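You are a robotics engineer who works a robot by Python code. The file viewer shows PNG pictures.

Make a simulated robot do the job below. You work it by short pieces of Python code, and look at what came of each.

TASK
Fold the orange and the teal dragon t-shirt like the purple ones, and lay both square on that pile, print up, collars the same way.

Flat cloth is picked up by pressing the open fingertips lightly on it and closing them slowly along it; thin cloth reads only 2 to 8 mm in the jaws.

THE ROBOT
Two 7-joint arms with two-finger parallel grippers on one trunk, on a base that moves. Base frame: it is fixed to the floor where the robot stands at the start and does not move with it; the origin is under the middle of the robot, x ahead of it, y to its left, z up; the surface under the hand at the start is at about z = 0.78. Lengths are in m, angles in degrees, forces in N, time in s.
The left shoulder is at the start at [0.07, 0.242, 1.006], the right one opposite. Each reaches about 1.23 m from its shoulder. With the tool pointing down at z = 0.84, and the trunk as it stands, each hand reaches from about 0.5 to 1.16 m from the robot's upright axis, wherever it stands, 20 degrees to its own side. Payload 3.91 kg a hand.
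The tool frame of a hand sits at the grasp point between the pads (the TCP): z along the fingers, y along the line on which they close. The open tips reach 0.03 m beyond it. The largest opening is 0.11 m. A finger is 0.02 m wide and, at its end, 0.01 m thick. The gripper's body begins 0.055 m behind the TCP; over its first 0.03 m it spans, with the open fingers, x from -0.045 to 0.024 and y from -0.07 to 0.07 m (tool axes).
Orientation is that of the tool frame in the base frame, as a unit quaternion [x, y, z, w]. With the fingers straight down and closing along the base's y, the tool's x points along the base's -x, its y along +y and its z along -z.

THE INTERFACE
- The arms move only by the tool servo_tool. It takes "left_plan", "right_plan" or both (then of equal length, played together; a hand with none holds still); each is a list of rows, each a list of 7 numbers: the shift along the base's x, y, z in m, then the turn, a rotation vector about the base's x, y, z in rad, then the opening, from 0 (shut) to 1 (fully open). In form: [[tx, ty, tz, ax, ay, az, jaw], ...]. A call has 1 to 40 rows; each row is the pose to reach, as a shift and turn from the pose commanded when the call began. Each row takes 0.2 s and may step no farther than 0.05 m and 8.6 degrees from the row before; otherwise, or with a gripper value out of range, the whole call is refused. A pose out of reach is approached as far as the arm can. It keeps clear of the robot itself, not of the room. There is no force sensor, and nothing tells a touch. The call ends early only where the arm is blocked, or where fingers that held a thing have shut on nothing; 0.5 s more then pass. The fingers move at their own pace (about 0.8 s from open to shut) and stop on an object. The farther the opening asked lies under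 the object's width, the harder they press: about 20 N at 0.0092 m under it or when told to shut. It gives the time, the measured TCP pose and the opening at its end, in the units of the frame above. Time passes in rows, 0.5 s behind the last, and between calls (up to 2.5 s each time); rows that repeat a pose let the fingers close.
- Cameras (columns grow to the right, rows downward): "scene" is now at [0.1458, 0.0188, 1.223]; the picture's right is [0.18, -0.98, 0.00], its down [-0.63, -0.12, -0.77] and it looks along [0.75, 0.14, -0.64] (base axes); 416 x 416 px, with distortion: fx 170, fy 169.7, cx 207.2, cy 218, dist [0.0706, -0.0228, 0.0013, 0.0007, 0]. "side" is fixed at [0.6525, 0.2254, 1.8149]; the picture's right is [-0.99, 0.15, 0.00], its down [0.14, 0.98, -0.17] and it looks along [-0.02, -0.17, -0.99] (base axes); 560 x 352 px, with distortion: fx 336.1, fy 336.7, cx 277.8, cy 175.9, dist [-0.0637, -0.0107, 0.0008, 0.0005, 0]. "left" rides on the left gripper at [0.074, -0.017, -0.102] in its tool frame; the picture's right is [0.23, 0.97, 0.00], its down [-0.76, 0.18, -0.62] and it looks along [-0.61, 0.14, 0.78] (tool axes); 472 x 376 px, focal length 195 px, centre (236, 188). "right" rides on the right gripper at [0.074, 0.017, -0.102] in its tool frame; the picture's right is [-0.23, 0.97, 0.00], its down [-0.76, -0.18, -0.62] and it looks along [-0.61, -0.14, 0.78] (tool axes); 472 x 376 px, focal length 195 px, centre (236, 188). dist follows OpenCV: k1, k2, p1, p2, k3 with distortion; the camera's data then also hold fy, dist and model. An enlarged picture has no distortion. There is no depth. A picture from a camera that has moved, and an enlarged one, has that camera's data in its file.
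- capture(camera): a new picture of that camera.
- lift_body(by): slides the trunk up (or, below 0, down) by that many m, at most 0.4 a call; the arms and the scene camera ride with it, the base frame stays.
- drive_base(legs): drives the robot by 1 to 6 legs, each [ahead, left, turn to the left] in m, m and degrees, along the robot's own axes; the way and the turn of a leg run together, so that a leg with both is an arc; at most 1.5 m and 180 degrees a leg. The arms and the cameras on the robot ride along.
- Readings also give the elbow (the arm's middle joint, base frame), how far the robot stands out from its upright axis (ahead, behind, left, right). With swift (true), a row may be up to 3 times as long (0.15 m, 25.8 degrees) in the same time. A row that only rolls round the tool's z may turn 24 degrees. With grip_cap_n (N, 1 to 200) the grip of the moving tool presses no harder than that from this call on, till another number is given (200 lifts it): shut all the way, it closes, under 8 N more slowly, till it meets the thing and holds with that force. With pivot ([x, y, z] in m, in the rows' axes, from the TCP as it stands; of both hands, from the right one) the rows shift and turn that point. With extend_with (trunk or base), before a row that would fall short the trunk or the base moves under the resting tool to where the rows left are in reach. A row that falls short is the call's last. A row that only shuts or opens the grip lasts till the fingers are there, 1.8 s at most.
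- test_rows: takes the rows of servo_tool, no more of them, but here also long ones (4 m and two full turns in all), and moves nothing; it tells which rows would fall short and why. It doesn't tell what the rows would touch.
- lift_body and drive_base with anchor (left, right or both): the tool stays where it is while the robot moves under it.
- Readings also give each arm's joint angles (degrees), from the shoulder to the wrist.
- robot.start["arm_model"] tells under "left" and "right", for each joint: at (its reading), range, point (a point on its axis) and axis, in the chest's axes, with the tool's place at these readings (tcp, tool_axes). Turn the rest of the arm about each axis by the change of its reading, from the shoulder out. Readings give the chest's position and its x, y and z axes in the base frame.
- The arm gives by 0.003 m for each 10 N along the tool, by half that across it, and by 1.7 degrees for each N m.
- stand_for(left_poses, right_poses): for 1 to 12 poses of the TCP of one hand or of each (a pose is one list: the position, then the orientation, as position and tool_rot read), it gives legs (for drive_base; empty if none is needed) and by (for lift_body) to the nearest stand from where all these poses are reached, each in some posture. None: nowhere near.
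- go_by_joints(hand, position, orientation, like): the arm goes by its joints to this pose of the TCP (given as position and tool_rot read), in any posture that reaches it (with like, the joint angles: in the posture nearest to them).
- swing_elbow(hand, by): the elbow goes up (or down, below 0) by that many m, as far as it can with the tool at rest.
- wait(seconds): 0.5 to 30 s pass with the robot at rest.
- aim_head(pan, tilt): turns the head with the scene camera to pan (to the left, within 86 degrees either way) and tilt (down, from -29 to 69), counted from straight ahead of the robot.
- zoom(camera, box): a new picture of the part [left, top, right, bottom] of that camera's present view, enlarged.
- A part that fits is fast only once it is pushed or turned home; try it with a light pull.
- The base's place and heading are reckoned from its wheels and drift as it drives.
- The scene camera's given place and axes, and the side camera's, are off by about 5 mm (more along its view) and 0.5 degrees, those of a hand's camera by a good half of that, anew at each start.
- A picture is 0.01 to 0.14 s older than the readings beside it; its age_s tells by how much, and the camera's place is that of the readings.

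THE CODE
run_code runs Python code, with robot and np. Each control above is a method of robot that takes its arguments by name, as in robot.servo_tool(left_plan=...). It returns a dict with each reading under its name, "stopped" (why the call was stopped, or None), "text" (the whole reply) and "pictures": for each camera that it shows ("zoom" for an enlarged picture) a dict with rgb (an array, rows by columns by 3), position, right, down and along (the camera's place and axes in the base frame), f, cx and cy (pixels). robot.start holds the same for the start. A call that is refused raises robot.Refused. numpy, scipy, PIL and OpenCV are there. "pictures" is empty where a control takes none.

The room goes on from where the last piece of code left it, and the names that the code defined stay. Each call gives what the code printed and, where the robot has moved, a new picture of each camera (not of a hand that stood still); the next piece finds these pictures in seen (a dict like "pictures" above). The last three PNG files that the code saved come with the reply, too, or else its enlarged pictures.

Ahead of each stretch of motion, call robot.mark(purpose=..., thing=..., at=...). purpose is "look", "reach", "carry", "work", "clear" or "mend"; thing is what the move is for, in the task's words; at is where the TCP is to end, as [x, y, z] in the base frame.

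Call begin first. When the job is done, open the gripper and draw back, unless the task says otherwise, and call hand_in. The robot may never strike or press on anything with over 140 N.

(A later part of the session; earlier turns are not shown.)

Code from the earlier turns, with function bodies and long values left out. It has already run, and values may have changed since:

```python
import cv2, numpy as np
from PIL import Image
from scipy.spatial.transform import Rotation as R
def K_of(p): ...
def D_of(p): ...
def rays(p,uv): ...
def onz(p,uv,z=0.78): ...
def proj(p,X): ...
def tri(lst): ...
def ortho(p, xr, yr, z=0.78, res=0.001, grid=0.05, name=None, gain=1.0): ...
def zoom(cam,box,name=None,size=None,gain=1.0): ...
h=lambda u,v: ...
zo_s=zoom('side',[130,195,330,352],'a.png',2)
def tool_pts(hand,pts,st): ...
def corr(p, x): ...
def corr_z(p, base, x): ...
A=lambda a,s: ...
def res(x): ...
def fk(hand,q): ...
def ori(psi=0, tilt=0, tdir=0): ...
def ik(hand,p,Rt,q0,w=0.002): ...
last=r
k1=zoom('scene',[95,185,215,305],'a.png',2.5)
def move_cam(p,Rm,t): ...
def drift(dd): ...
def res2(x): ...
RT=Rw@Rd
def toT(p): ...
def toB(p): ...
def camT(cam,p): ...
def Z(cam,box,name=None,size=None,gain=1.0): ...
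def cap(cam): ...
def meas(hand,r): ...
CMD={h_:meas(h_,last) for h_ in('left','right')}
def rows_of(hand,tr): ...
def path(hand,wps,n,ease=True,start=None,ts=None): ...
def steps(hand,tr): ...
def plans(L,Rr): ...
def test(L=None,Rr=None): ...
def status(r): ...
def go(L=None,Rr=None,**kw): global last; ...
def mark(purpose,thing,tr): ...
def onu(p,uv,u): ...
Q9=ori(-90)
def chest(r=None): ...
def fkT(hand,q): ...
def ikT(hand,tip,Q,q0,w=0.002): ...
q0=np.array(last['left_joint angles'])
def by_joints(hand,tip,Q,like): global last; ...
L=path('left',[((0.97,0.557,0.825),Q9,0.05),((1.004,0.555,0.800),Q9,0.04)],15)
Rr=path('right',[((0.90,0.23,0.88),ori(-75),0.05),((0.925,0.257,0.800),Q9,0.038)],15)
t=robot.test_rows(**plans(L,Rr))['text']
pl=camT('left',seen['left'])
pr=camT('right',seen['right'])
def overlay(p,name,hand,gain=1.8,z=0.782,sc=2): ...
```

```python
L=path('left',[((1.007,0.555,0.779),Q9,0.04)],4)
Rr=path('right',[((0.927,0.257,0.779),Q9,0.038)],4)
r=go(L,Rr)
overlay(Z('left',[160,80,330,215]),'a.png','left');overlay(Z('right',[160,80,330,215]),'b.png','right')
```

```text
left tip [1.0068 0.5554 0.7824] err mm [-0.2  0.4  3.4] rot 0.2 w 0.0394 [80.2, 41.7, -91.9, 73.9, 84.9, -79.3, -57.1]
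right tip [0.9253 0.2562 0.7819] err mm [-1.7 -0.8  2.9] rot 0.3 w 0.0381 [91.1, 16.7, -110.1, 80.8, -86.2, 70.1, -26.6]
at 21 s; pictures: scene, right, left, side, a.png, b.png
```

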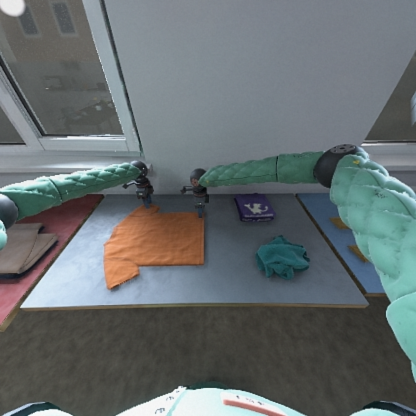

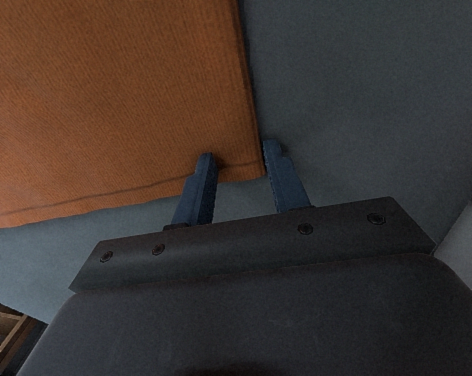

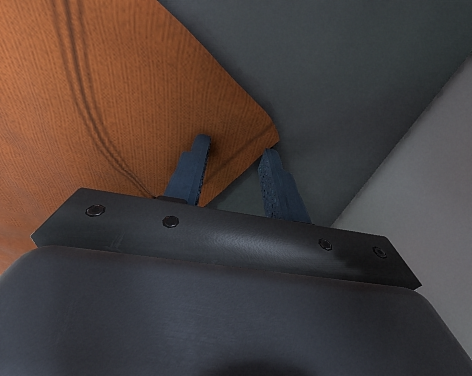

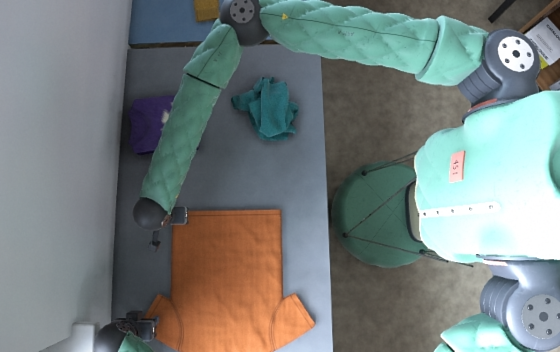

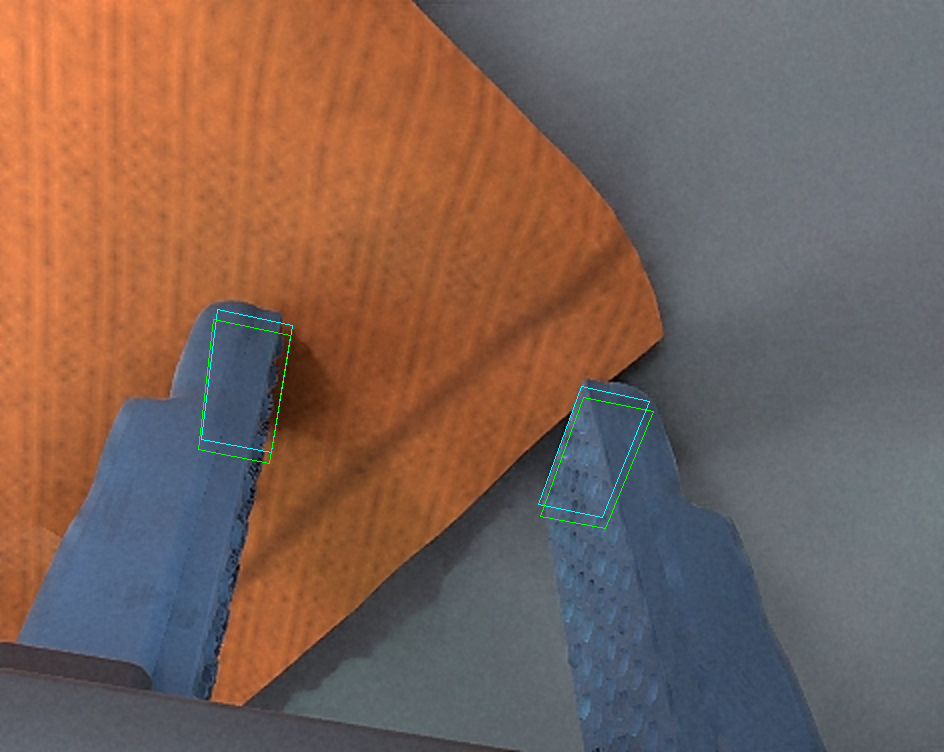

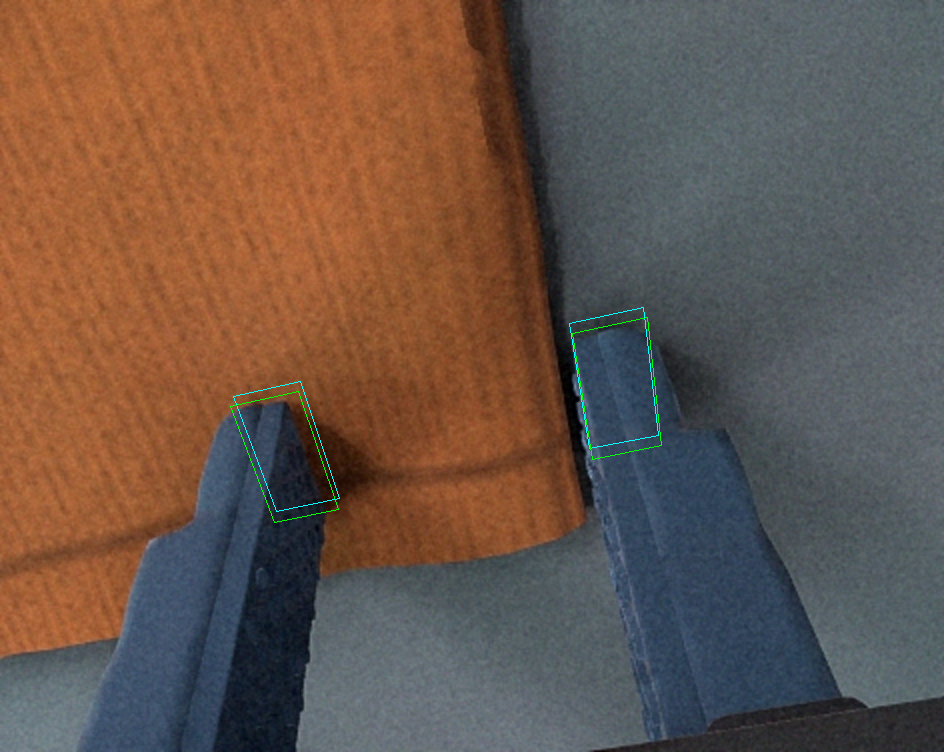

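```python
def pinch(hand,inward,z,n=5,share=0.5,hold=3):
    p,Q,w=CMD[hand]; d=np.array(inward,float); out=[]
    for wi in list(np.linspace(w,0.014,n)[1:])+[0.0]*hold:
        q=p+d*(w-max(wi,0.005))*share; q[2]=z; out.append((q,Q,wi))
    return out
L=pinch('left',(-1,0,0),0.7803);Rr=pinch('right',(-1,0,0),0.7787)
r=go(L,Rr)
def ZZ(cam,box,name,gain=1.8,sc=2): return Z(cam,box,name,sc,gain)
a=ZZ('left',[160,80,330,215],'a.png');b=ZZ('right',[160,80,330,215],'b.png')
```

```text
left tip [0.9899 0.555  0.7826] err mm [ 0.4 -0.   2.3] rot 0.2 w 0.0034 [80.0, 43.3, -91.7, 77.1, 84.5, -79.5, -55.6]
right tip [0.9099 0.2561 0.782 ] err mm [-0.6 -0.9  3.3] rot 0.2 w 0.0037 [91.4, 17.5, -110.4, 83.5, -86.9, 69.9, -24.7]
at 22 s; pictures: scene, right, left, side, a.png, b.png
```

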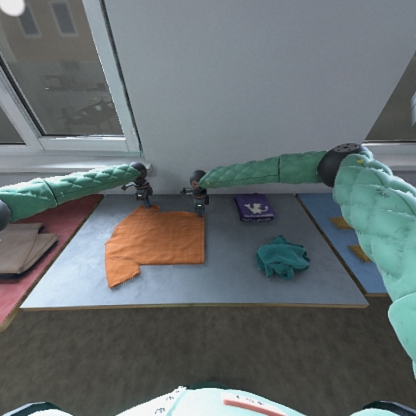

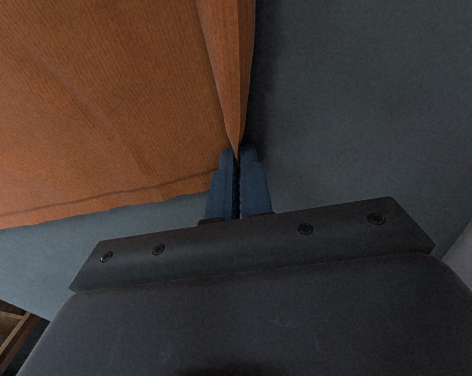

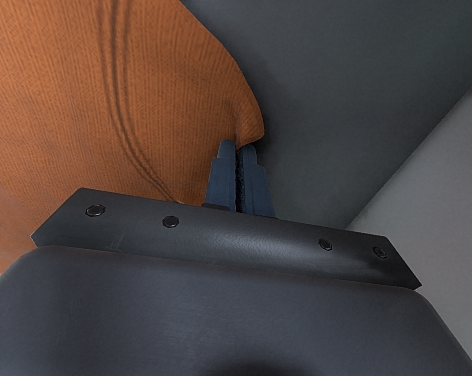

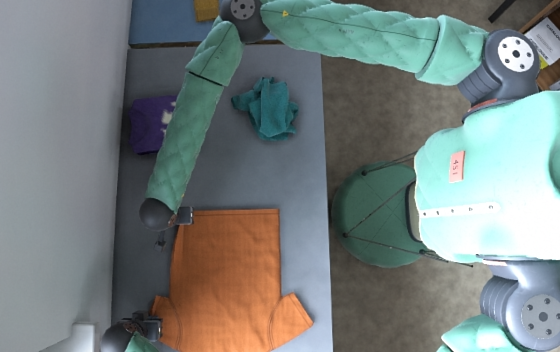

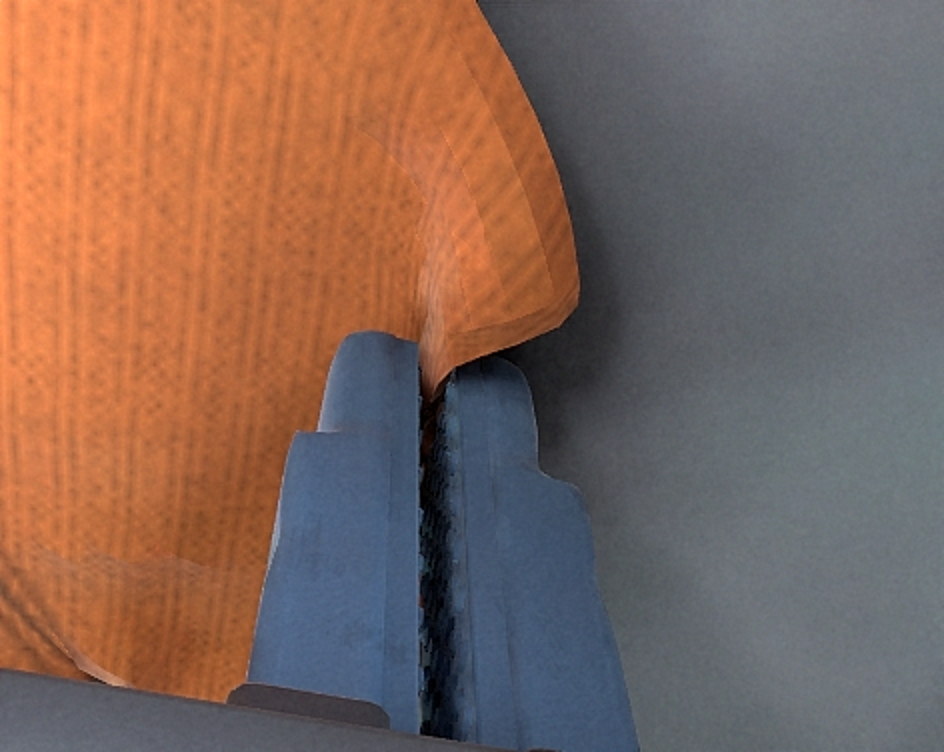

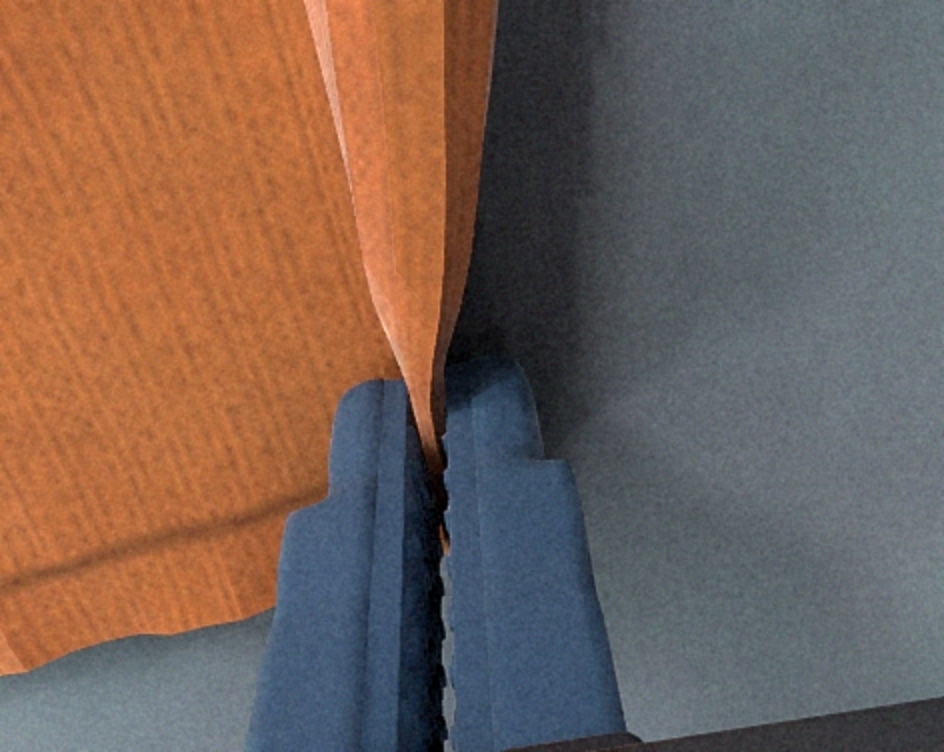

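```python
ZT=0.782
def top(name='a.png',ur=(0.45,1.14),vr=(0.12,0.75),z=0.785,cam='side',gain=1.3,res=0.0007):
    p=cap(cam); c=proj(p,[[u,v,z] for u in ur for v in vr]); H,W_=p['rgb'].shape[:2]
    box=[int(max(0,c[:,0].min())),int(max(0,c[:,1].min())),int(min(W_,c[:,0].max())),int(min(H,c[:,1].max()))]
    if cam=='side':
        w_=box[2]-box[0];h_=box[3]-box[1]
        if h_/w_>352/560:
            cx=(box[0]+box[2])/2; w2_=h_*560/352; box[0]=int(max(0,cx-w2_/2)); box[2]=int(min(W_,cx+w2_/2))
    q=Z(cam,box); ortho(q,ur,vr,z=z,res=res,name=name,gain=gain); return q
q=top('a.png'); q=top('b.png',cam='scene')
```

```text
at 22 s; pictures: a.png, b.png
```

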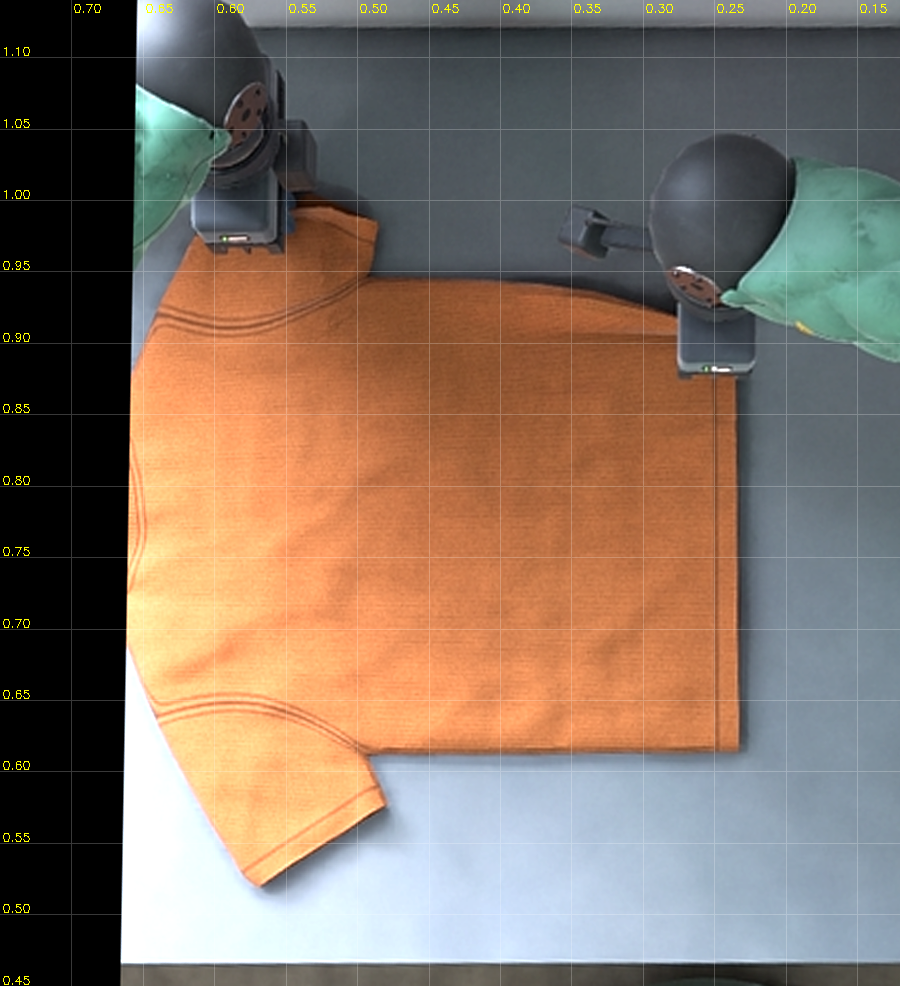

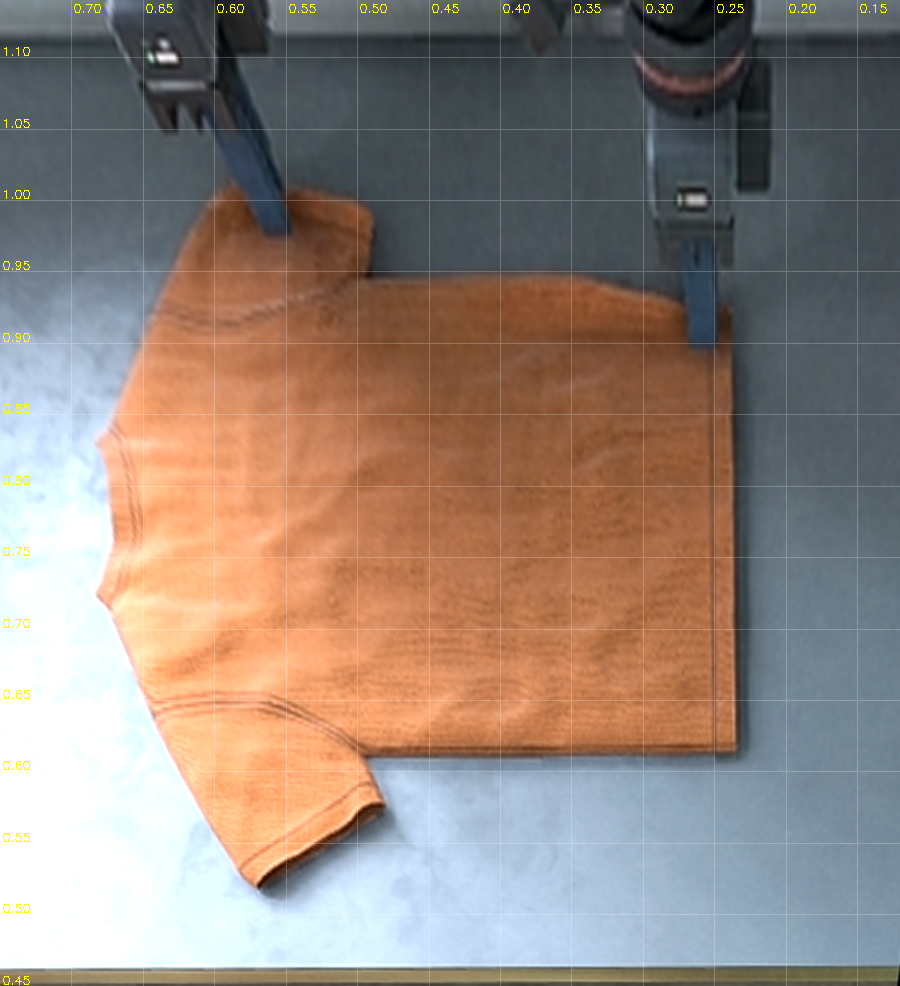

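```python
def arc(hand,f,zend,tilt,tdir,psi,n=14,k=0.85,axis=0,short=0.002,extra=0.0):
    p,Q,w=CMD[hand]; r0=p[axis]-f; out=[]
    for i in range(1,n+1):
        s=i/n; s=s-0.3*np.sin(2*np.pi*s)/(2*np.pi); ph=np.pi*s
        q=p.copy(); rr=r0-np.sign(r0)*short*s
        q[axis]=f+rr*np.cos(ph); q[2]=ZT+(zend-ZT)*s+(k*abs(r0)+extra)*np.sin(ph)
        out.append((q,ori(psi,tilt*s,tdir),0.0))
    return out
L=arc('left',0.8685,0.800,45,0,-90);Rr=arc('right',0.8685,0.798,45,0,-90,extra=0.003)
t=robot.test_rows(**plans(L,Rr))['text'];print(t,steps('left',L))
if 'fall short' not in t:
    mark('work','orange t-shirt: fold the far side in',L); r=go(L,Rr)
    q=top('a.png'); q=ZZ('scene',[95,175,225,305],'b.png',1.2,2.4)
```

```text
every row is in reach (np.float64(0.0367), np.float64(4.1))
left tip [0.7501 0.5553 0.8001] err mm [0.6 0.3 0.1] rot 0.2 w 0.0031 [70.0, 71.7, -96.4, 130.6, 21.4, -60.1, -9.2]
right tip [0.8282 0.2556 0.7997] err mm [-0.3 -1.4  1.7] rot 0.2 w 0.0034 [95.9, 19.8, -121.8, 113.6, -145.4, 72.5, 24.4]
at 27 s; pictures: scene, right, left, side, a.png, b.png
```

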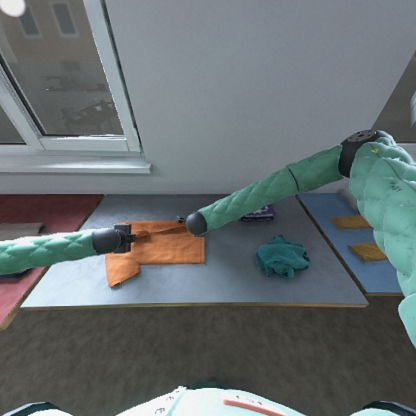

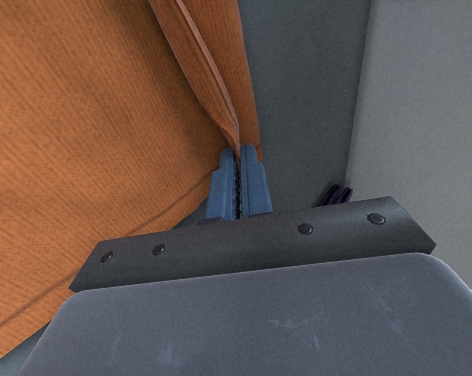

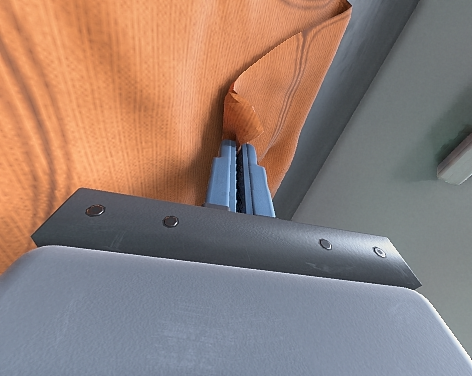

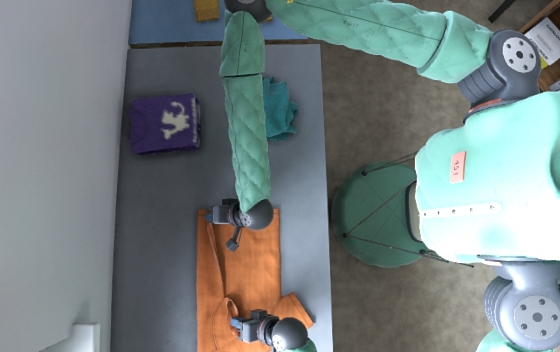

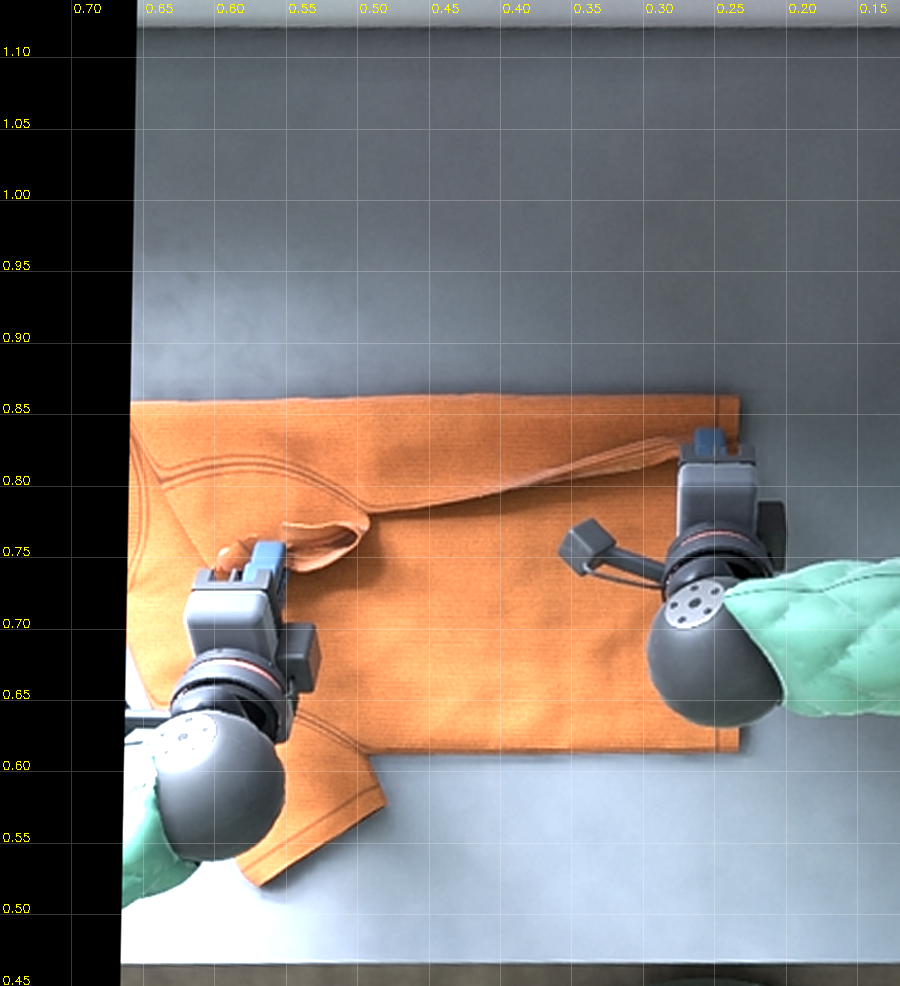

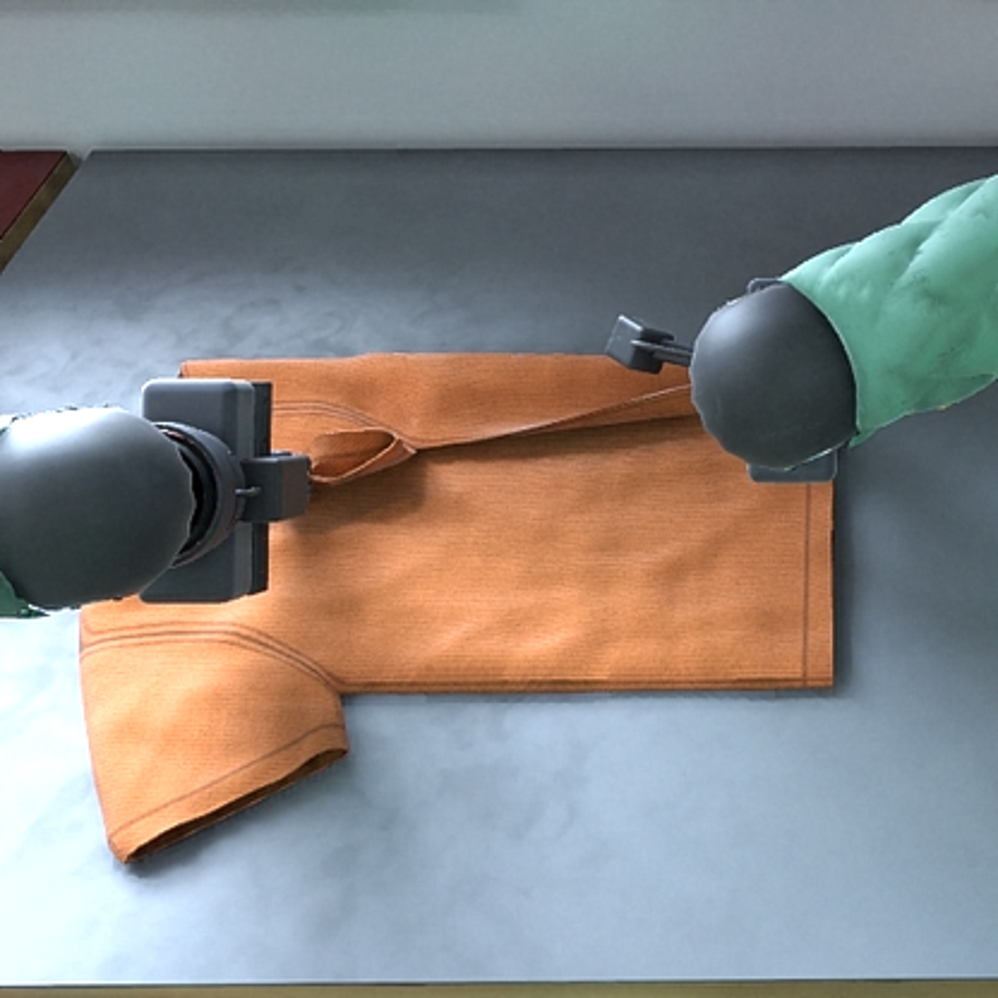

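```python
def release(hand,back,wopen=0.03,n=3):
    p,Q,w=CMD[hand]; y=Q.apply([0,1,0]); y=y if y[2]>0 else -y
    p=p+np.array(back); out=[(p,Q,0.0)]
    for i in range(1,n+1):
        wi=wopen*min(1,(i+0.5)/n); out.append((p+y*wi*0.35,Q,wi))
    return out
L=release('left',(0.012,0,0));Rr=release('right',(0.008,0,0))
mark('clear','orange t-shirt, far side',L); r=go(L,Rr)
Qa=CMD['left'][1]
L=path('left',[(CMD['left'][0]+[-0.05,0,0.025],ori(-90,38,0),0.035),((0.60,0.55,0.85),ori(-90,12,0),0.04),((0.543,0.548,0.803),Q9,0.04)],11)
Rr=path('right',[(CMD['right'][0]+[-0.05,0,0.025],ori(-90,38,0),0.035),((0.68,0.255,0.85),ori(-90,12,0),0.038),((0.629,0.255,0.803),Q9,0.038)],11)
t=robot.test_rows(**plans(L,Rr))['text'];print(t,steps('left',L),steps('right',Rr))
if 'fall short' not in t:
    mark('reach','orange t-shirt, near sleeve and hem corner',L); r=go(L,Rr)
    q=top('a.png'); overlay(Z('left',[160,80,330,215]),'b.png','left',1.1);overlay(Z('right',[160,80,330,215]),'c.png','right',1.2)
```

```text
left tip [0.7689 0.5547 0.807 ] err mm [-0.1 -0.3 -0.4] rot 0.3 w 0.0303 [70.8, 70.7, -95.5, 128.8, 23.7, -59.8, -10.6]
right tip [0.8432 0.2556 0.8073] err mm [-0.7 -1.4  1.9] rot 0.1 w 0.0306 [96.4, 20.0, -121.2, 112.3, -144.5, 71.3, 22.9]
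every row is in reach (np.float64(0.0244), np.float64(5.9)) (np.float64(0.0232), np.float64(5.8))
left tip [0.5429 0.548  0.8029] err mm [-0.1 -0.  -0.1] rot 0.1 w 0.0394 [77.1, 76.3, -97.9, 139.8, 71.7, -79.3, -24.5]
right tip [0.6279 0.2536 0.8054] err mm [-1.1 -1.4  2.4] rot 0.2 w 0.0384 [96.3, 23.7, -113.8, 121.7, -96.9, 69.0, 8.1]
at 31 s; pictures: scene, right, left, side, a.png, b.png, c.png
```

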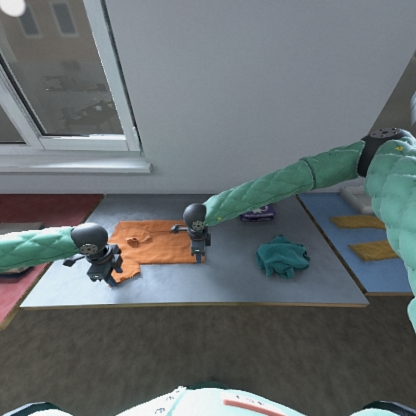

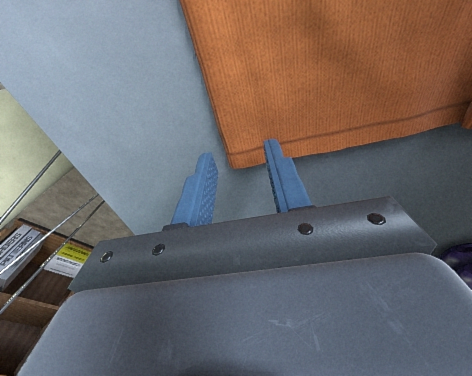

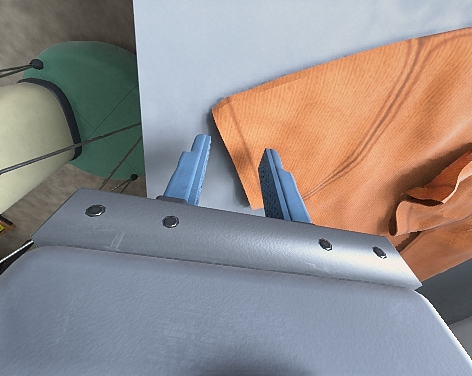

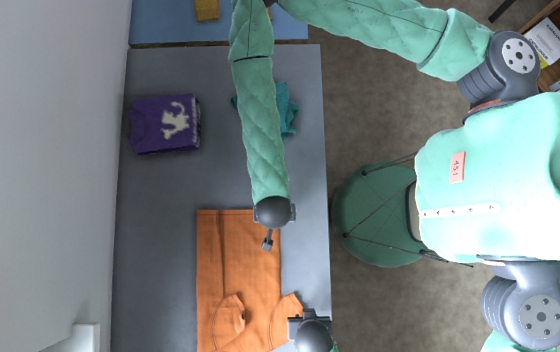

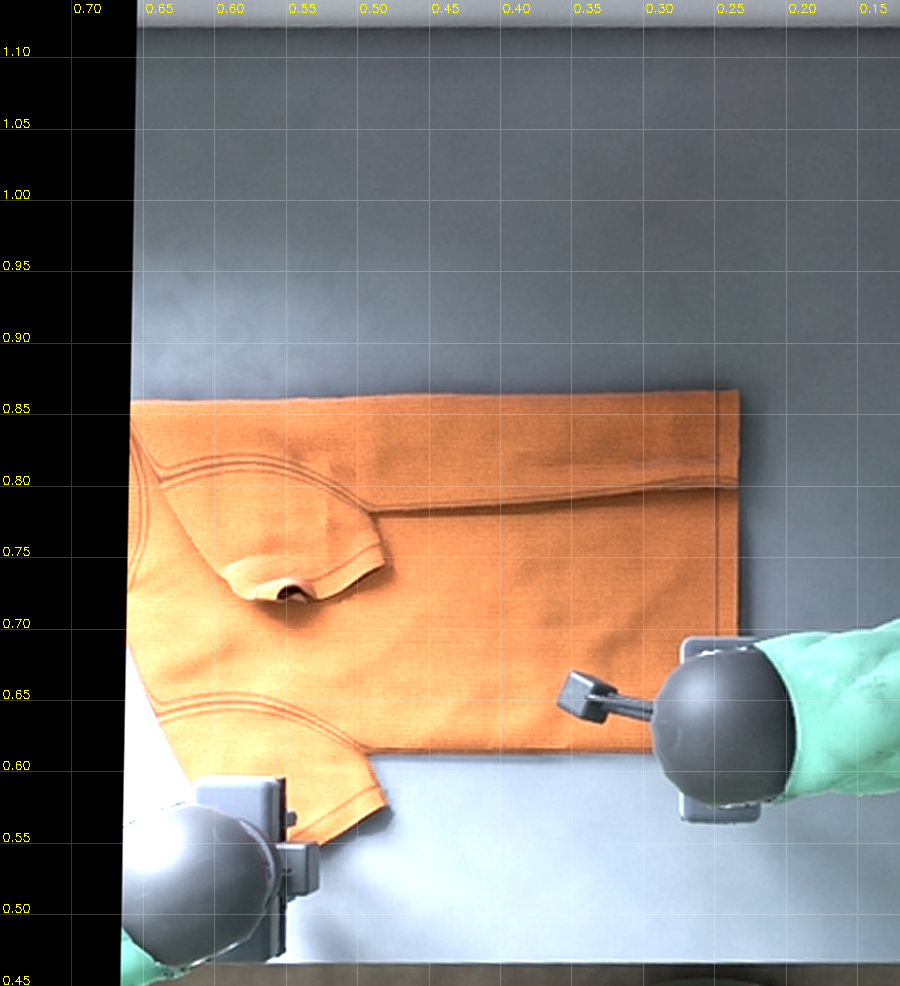

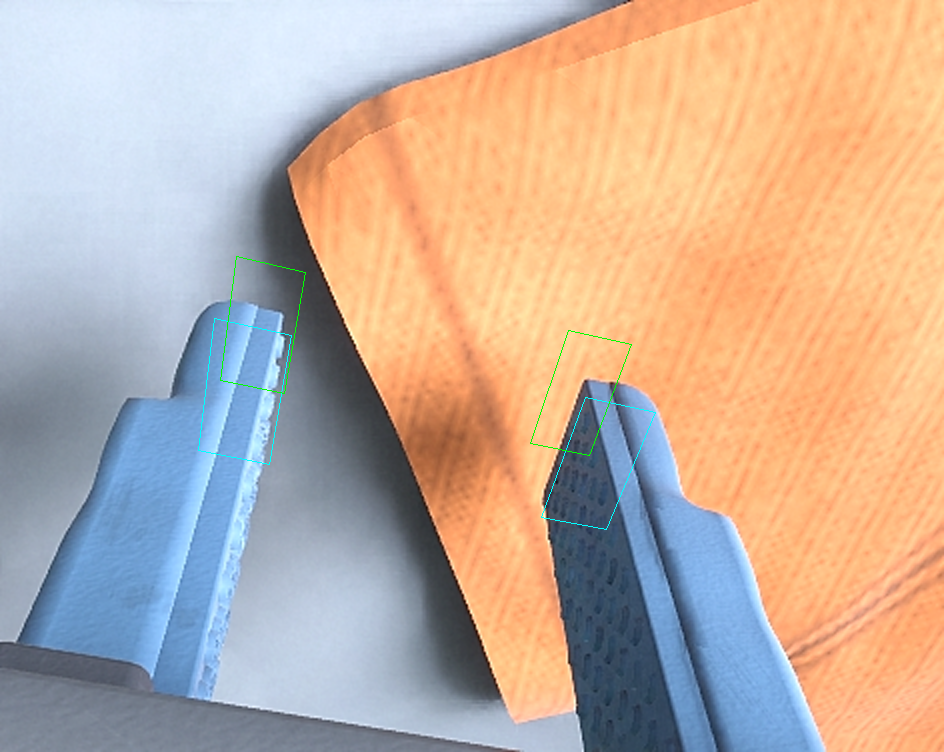

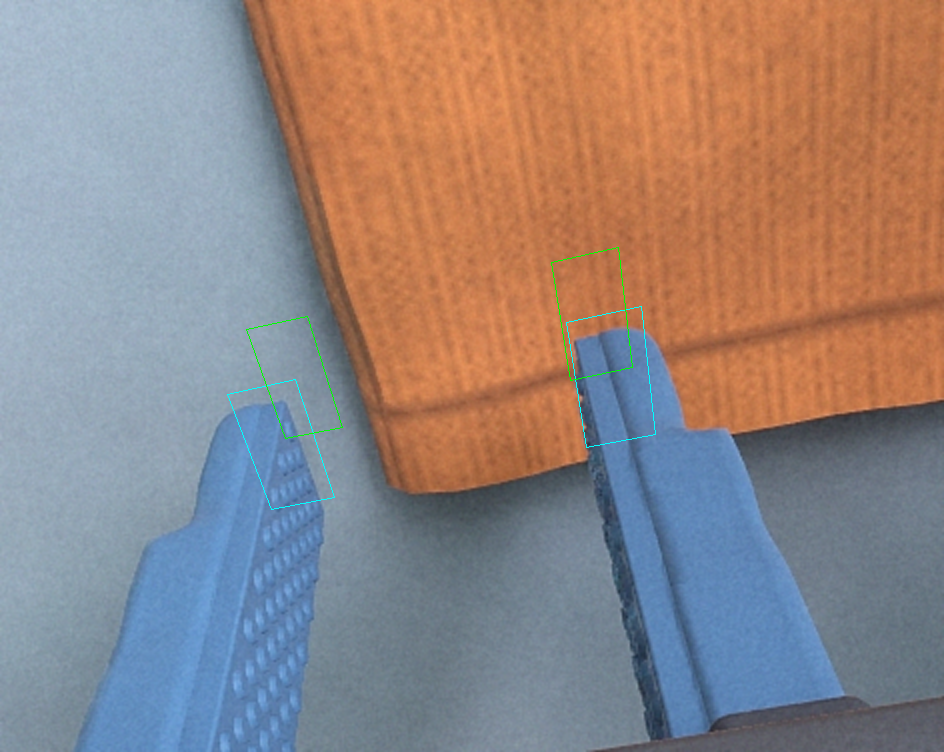

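```python
a=ZZ('left',[370,140,472,250],'a.png',1.2);b=ZZ('scene',[110,215,170,275],'b.png',1.2);c=ZZ('side',[195,280,275,340],'c.png',1.2)
```

```text
at 31 s; pictures: a.png, b.png, c.png
```

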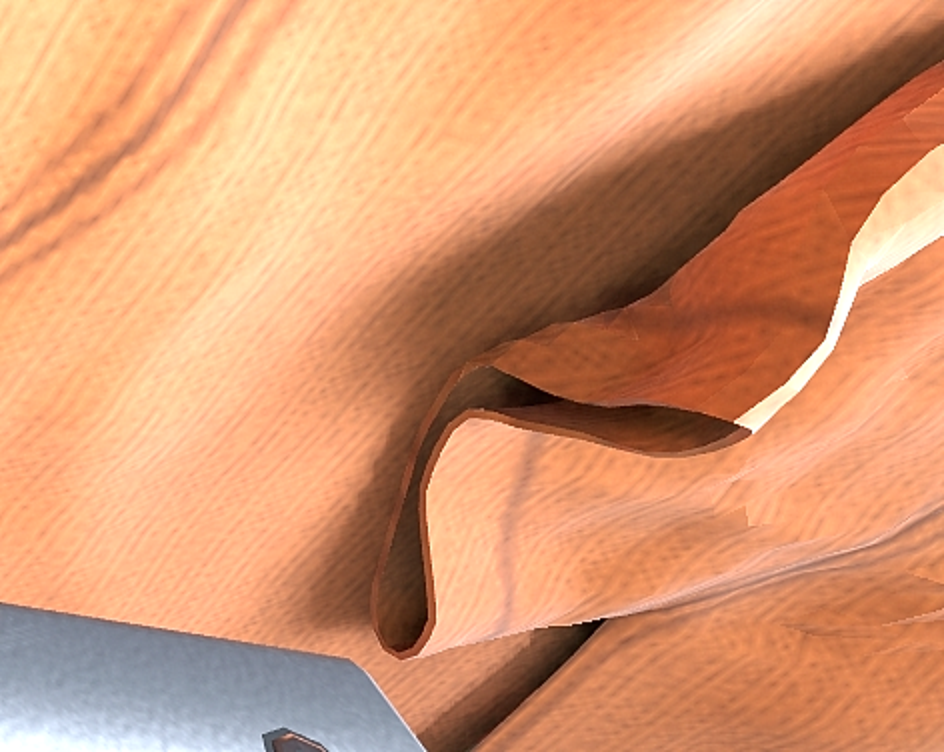

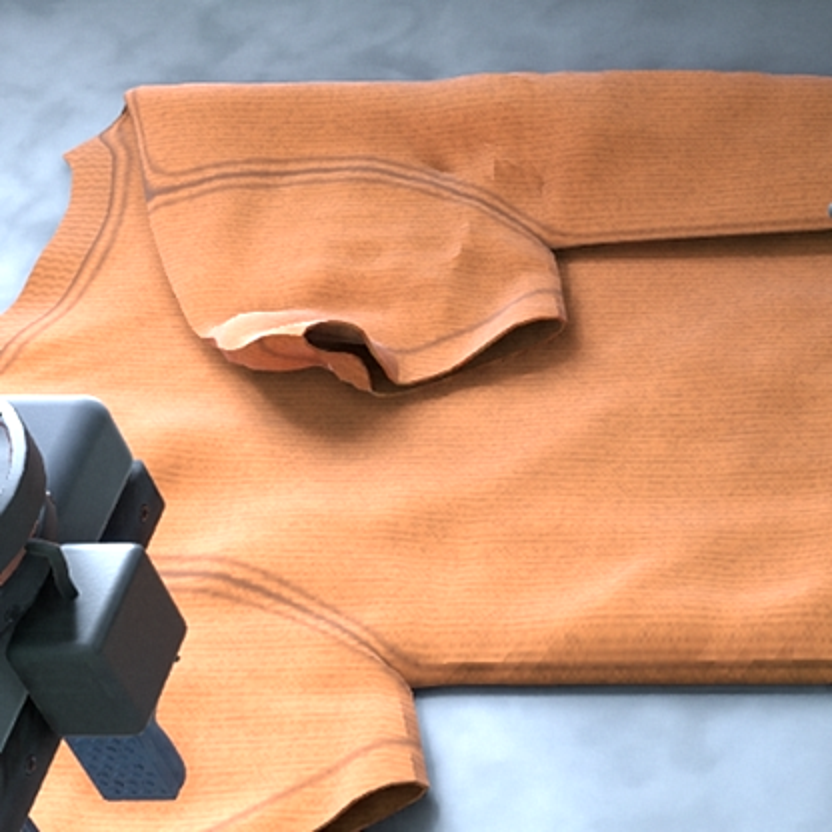

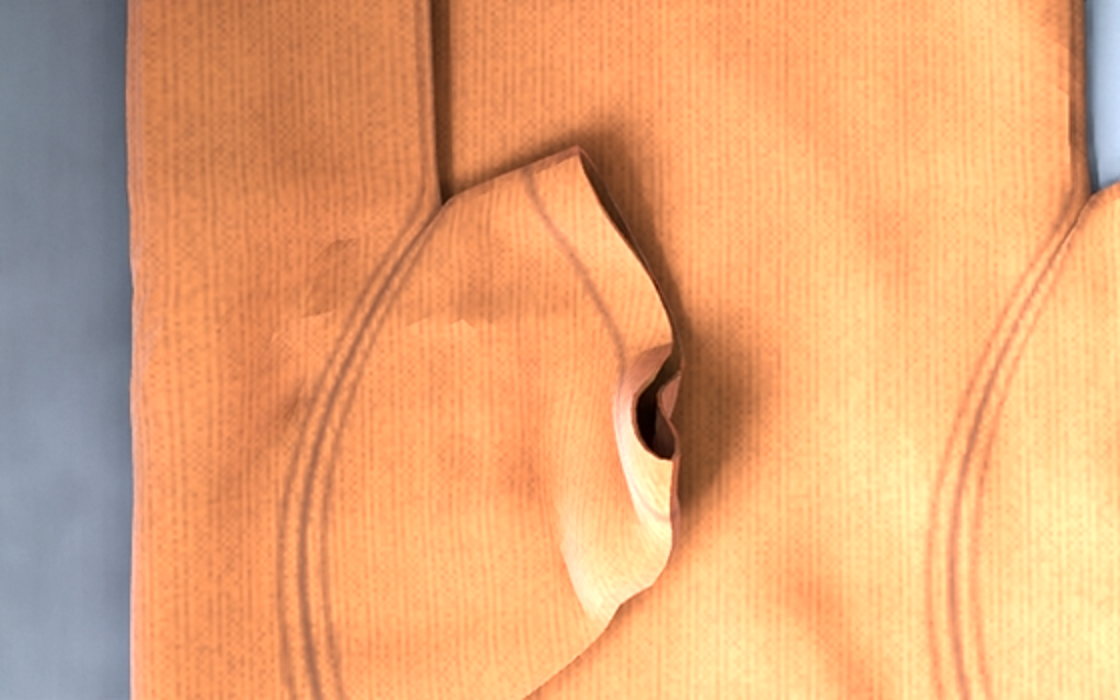

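```python
def pinch(hand,inward,z,n=5,share=0.5,hold=3,start=None,wend=0.005):
    p,Q,w=start or CMD[hand]; d=np.array(inward,float); out=[]
    ws=list(np.linspace(w,0.014,n)[1:])+[0.0]*(hold+1)
    for wi,wj in zip(ws,[w]+ws):
        q=np.array(p)+d*(w-max(wi,wend))*share; q[2]=z; out.append((q,Q,wj))
    return out
L=path('left',[((0.543,0.550,0.7805),Q9,0.04)],4);Rr=path('right',[((0.630,0.255,0.7785),Q9,0.038)],4)
L+=pinch('left',(1,0,0),0.7805,start=L[-1]);Rr+=pinch('right',(1,0,0),0.7785,start=Rr[-1])
r=go(L,Rr)
q=top('a.png');a=ZZ('left',[160,80,330,215],'b.png',1.1);b=ZZ('right',[160,80,330,215],'c.png',1.2)
```

```text
left tip [0.5607 0.5498 0.7823] err mm [ 0.2 -0.2  1.8] rot 0.3 w 0.0027 [75.3, 74.9, -97.9, 136.9, 70.3, -77.6, -25.7]
right tip [0.6456 0.2539 0.7817] err mm [-0.9 -1.1  3.2] rot 0.3 w 0.0048 [94.4, 23.3, -114.5, 118.7, -98.1, 68.3, 6.1]
at 39 s; pictures: scene, right, left, side, a.png, b.png, c.png
```

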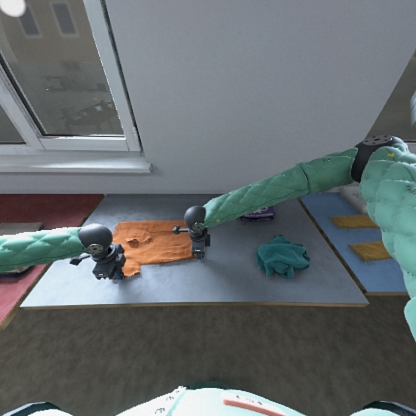

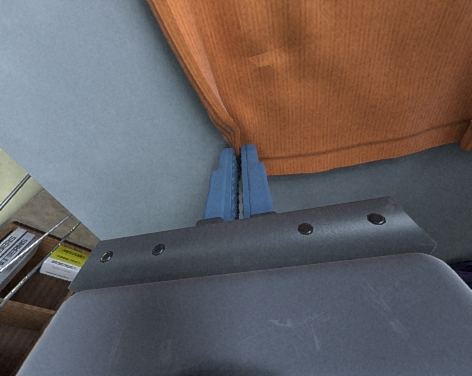

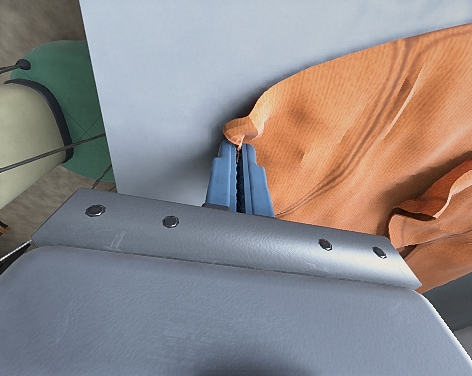

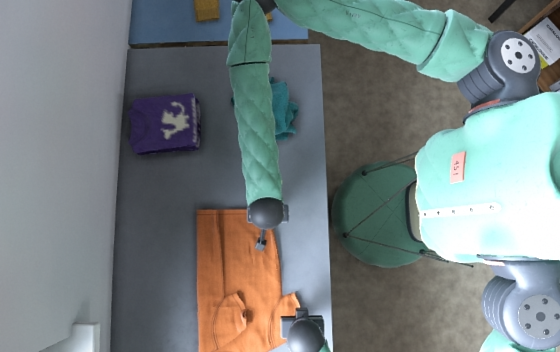

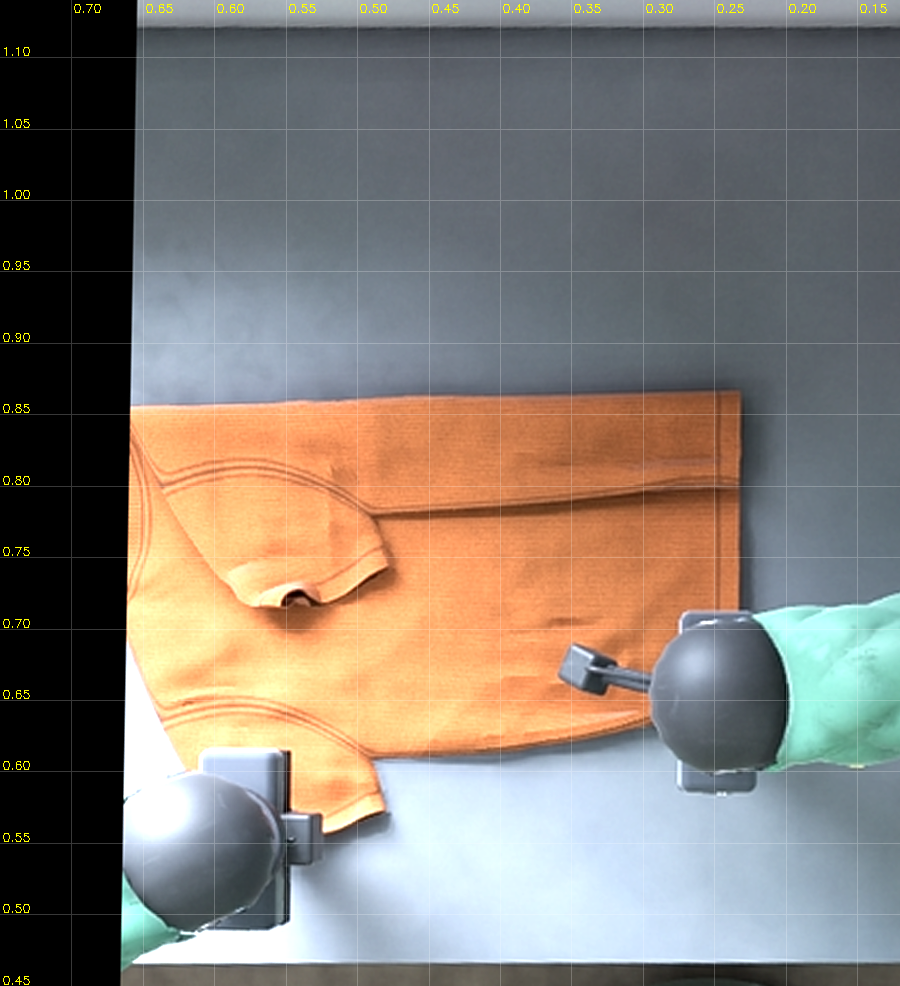

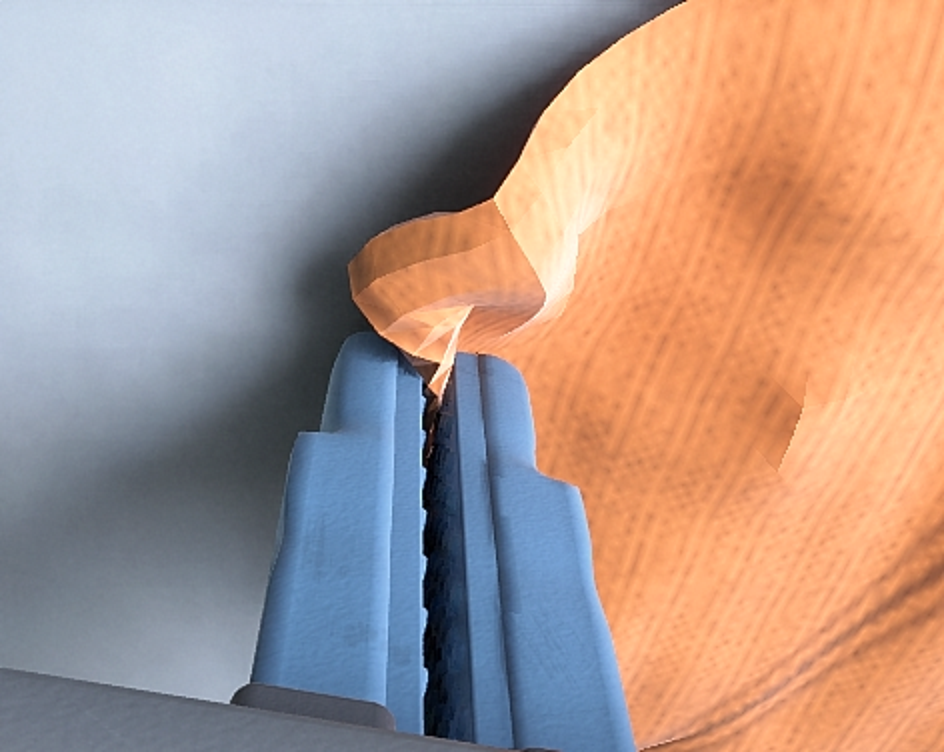

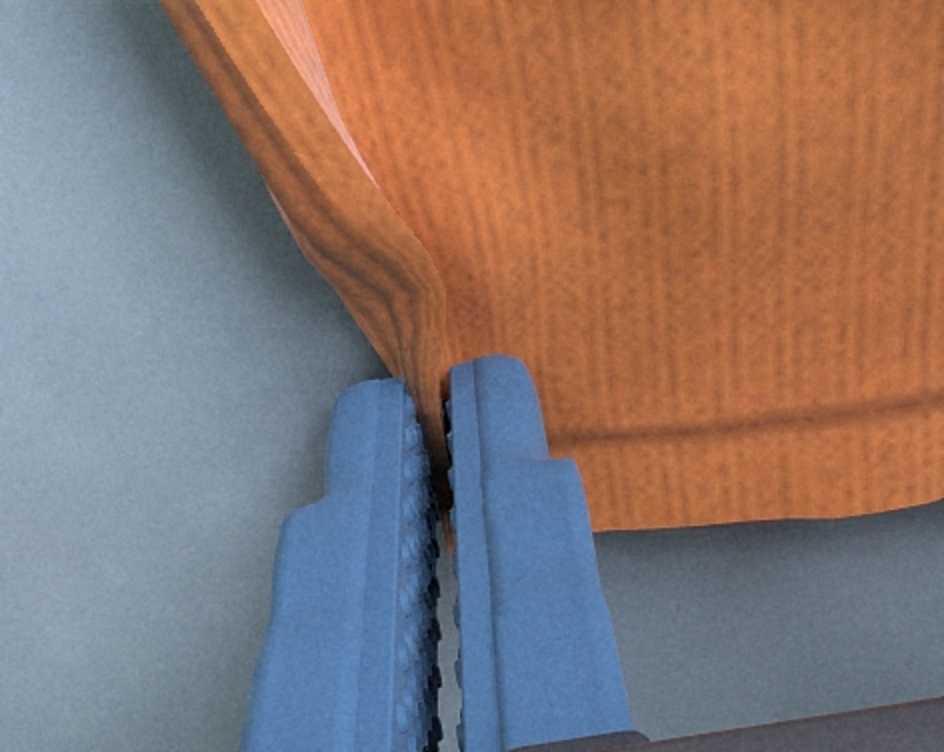

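```python
for tl in (55,45,38,30):
    L=arc('left',0.676,0.804,tl,180,-90,k=0.8);Rr=arc('right',0.685,0.798,tl,180,-90,extra=0.003)
    t=robot.test_rows(**plans(L,Rr))['text'];print(tl,t,steps('left',L))
    if 'fall short' not in t: break
print(L[-1][0],Rr[-1][0])
if 'fall short' not in t:
    mark('work','orange t-shirt: fold the near side in',L); r=go(L,Rr)
    q=top('a.png'); q=ZZ('scene',[95,175,225,305],'b.png',1.2,2.4)
```

```text
55 every row is in reach (np.float64(0.0355), np.float64(5.1))
[0.7895 0.55   0.804 ] [0.7215 0.255  0.798 ]
left tip [0.7902 0.5498 0.8032] err mm [ 0.7 -0.2 -0.8] rot 0.2 w 0.0027 [88.1, 40.9, -113.9, 77.7, 124.9, -110.4, -54.9]
right tip [0.721  0.2539 0.7998] err mm [-0.5 -1.1  1.8] rot 0.2 w 0.0027 [82.3, 18.1, -105.4, 81.6, -46.8, 97.8, -29.6]
at 42 s; pictures: scene, right, left, side, a.png, b.png
```

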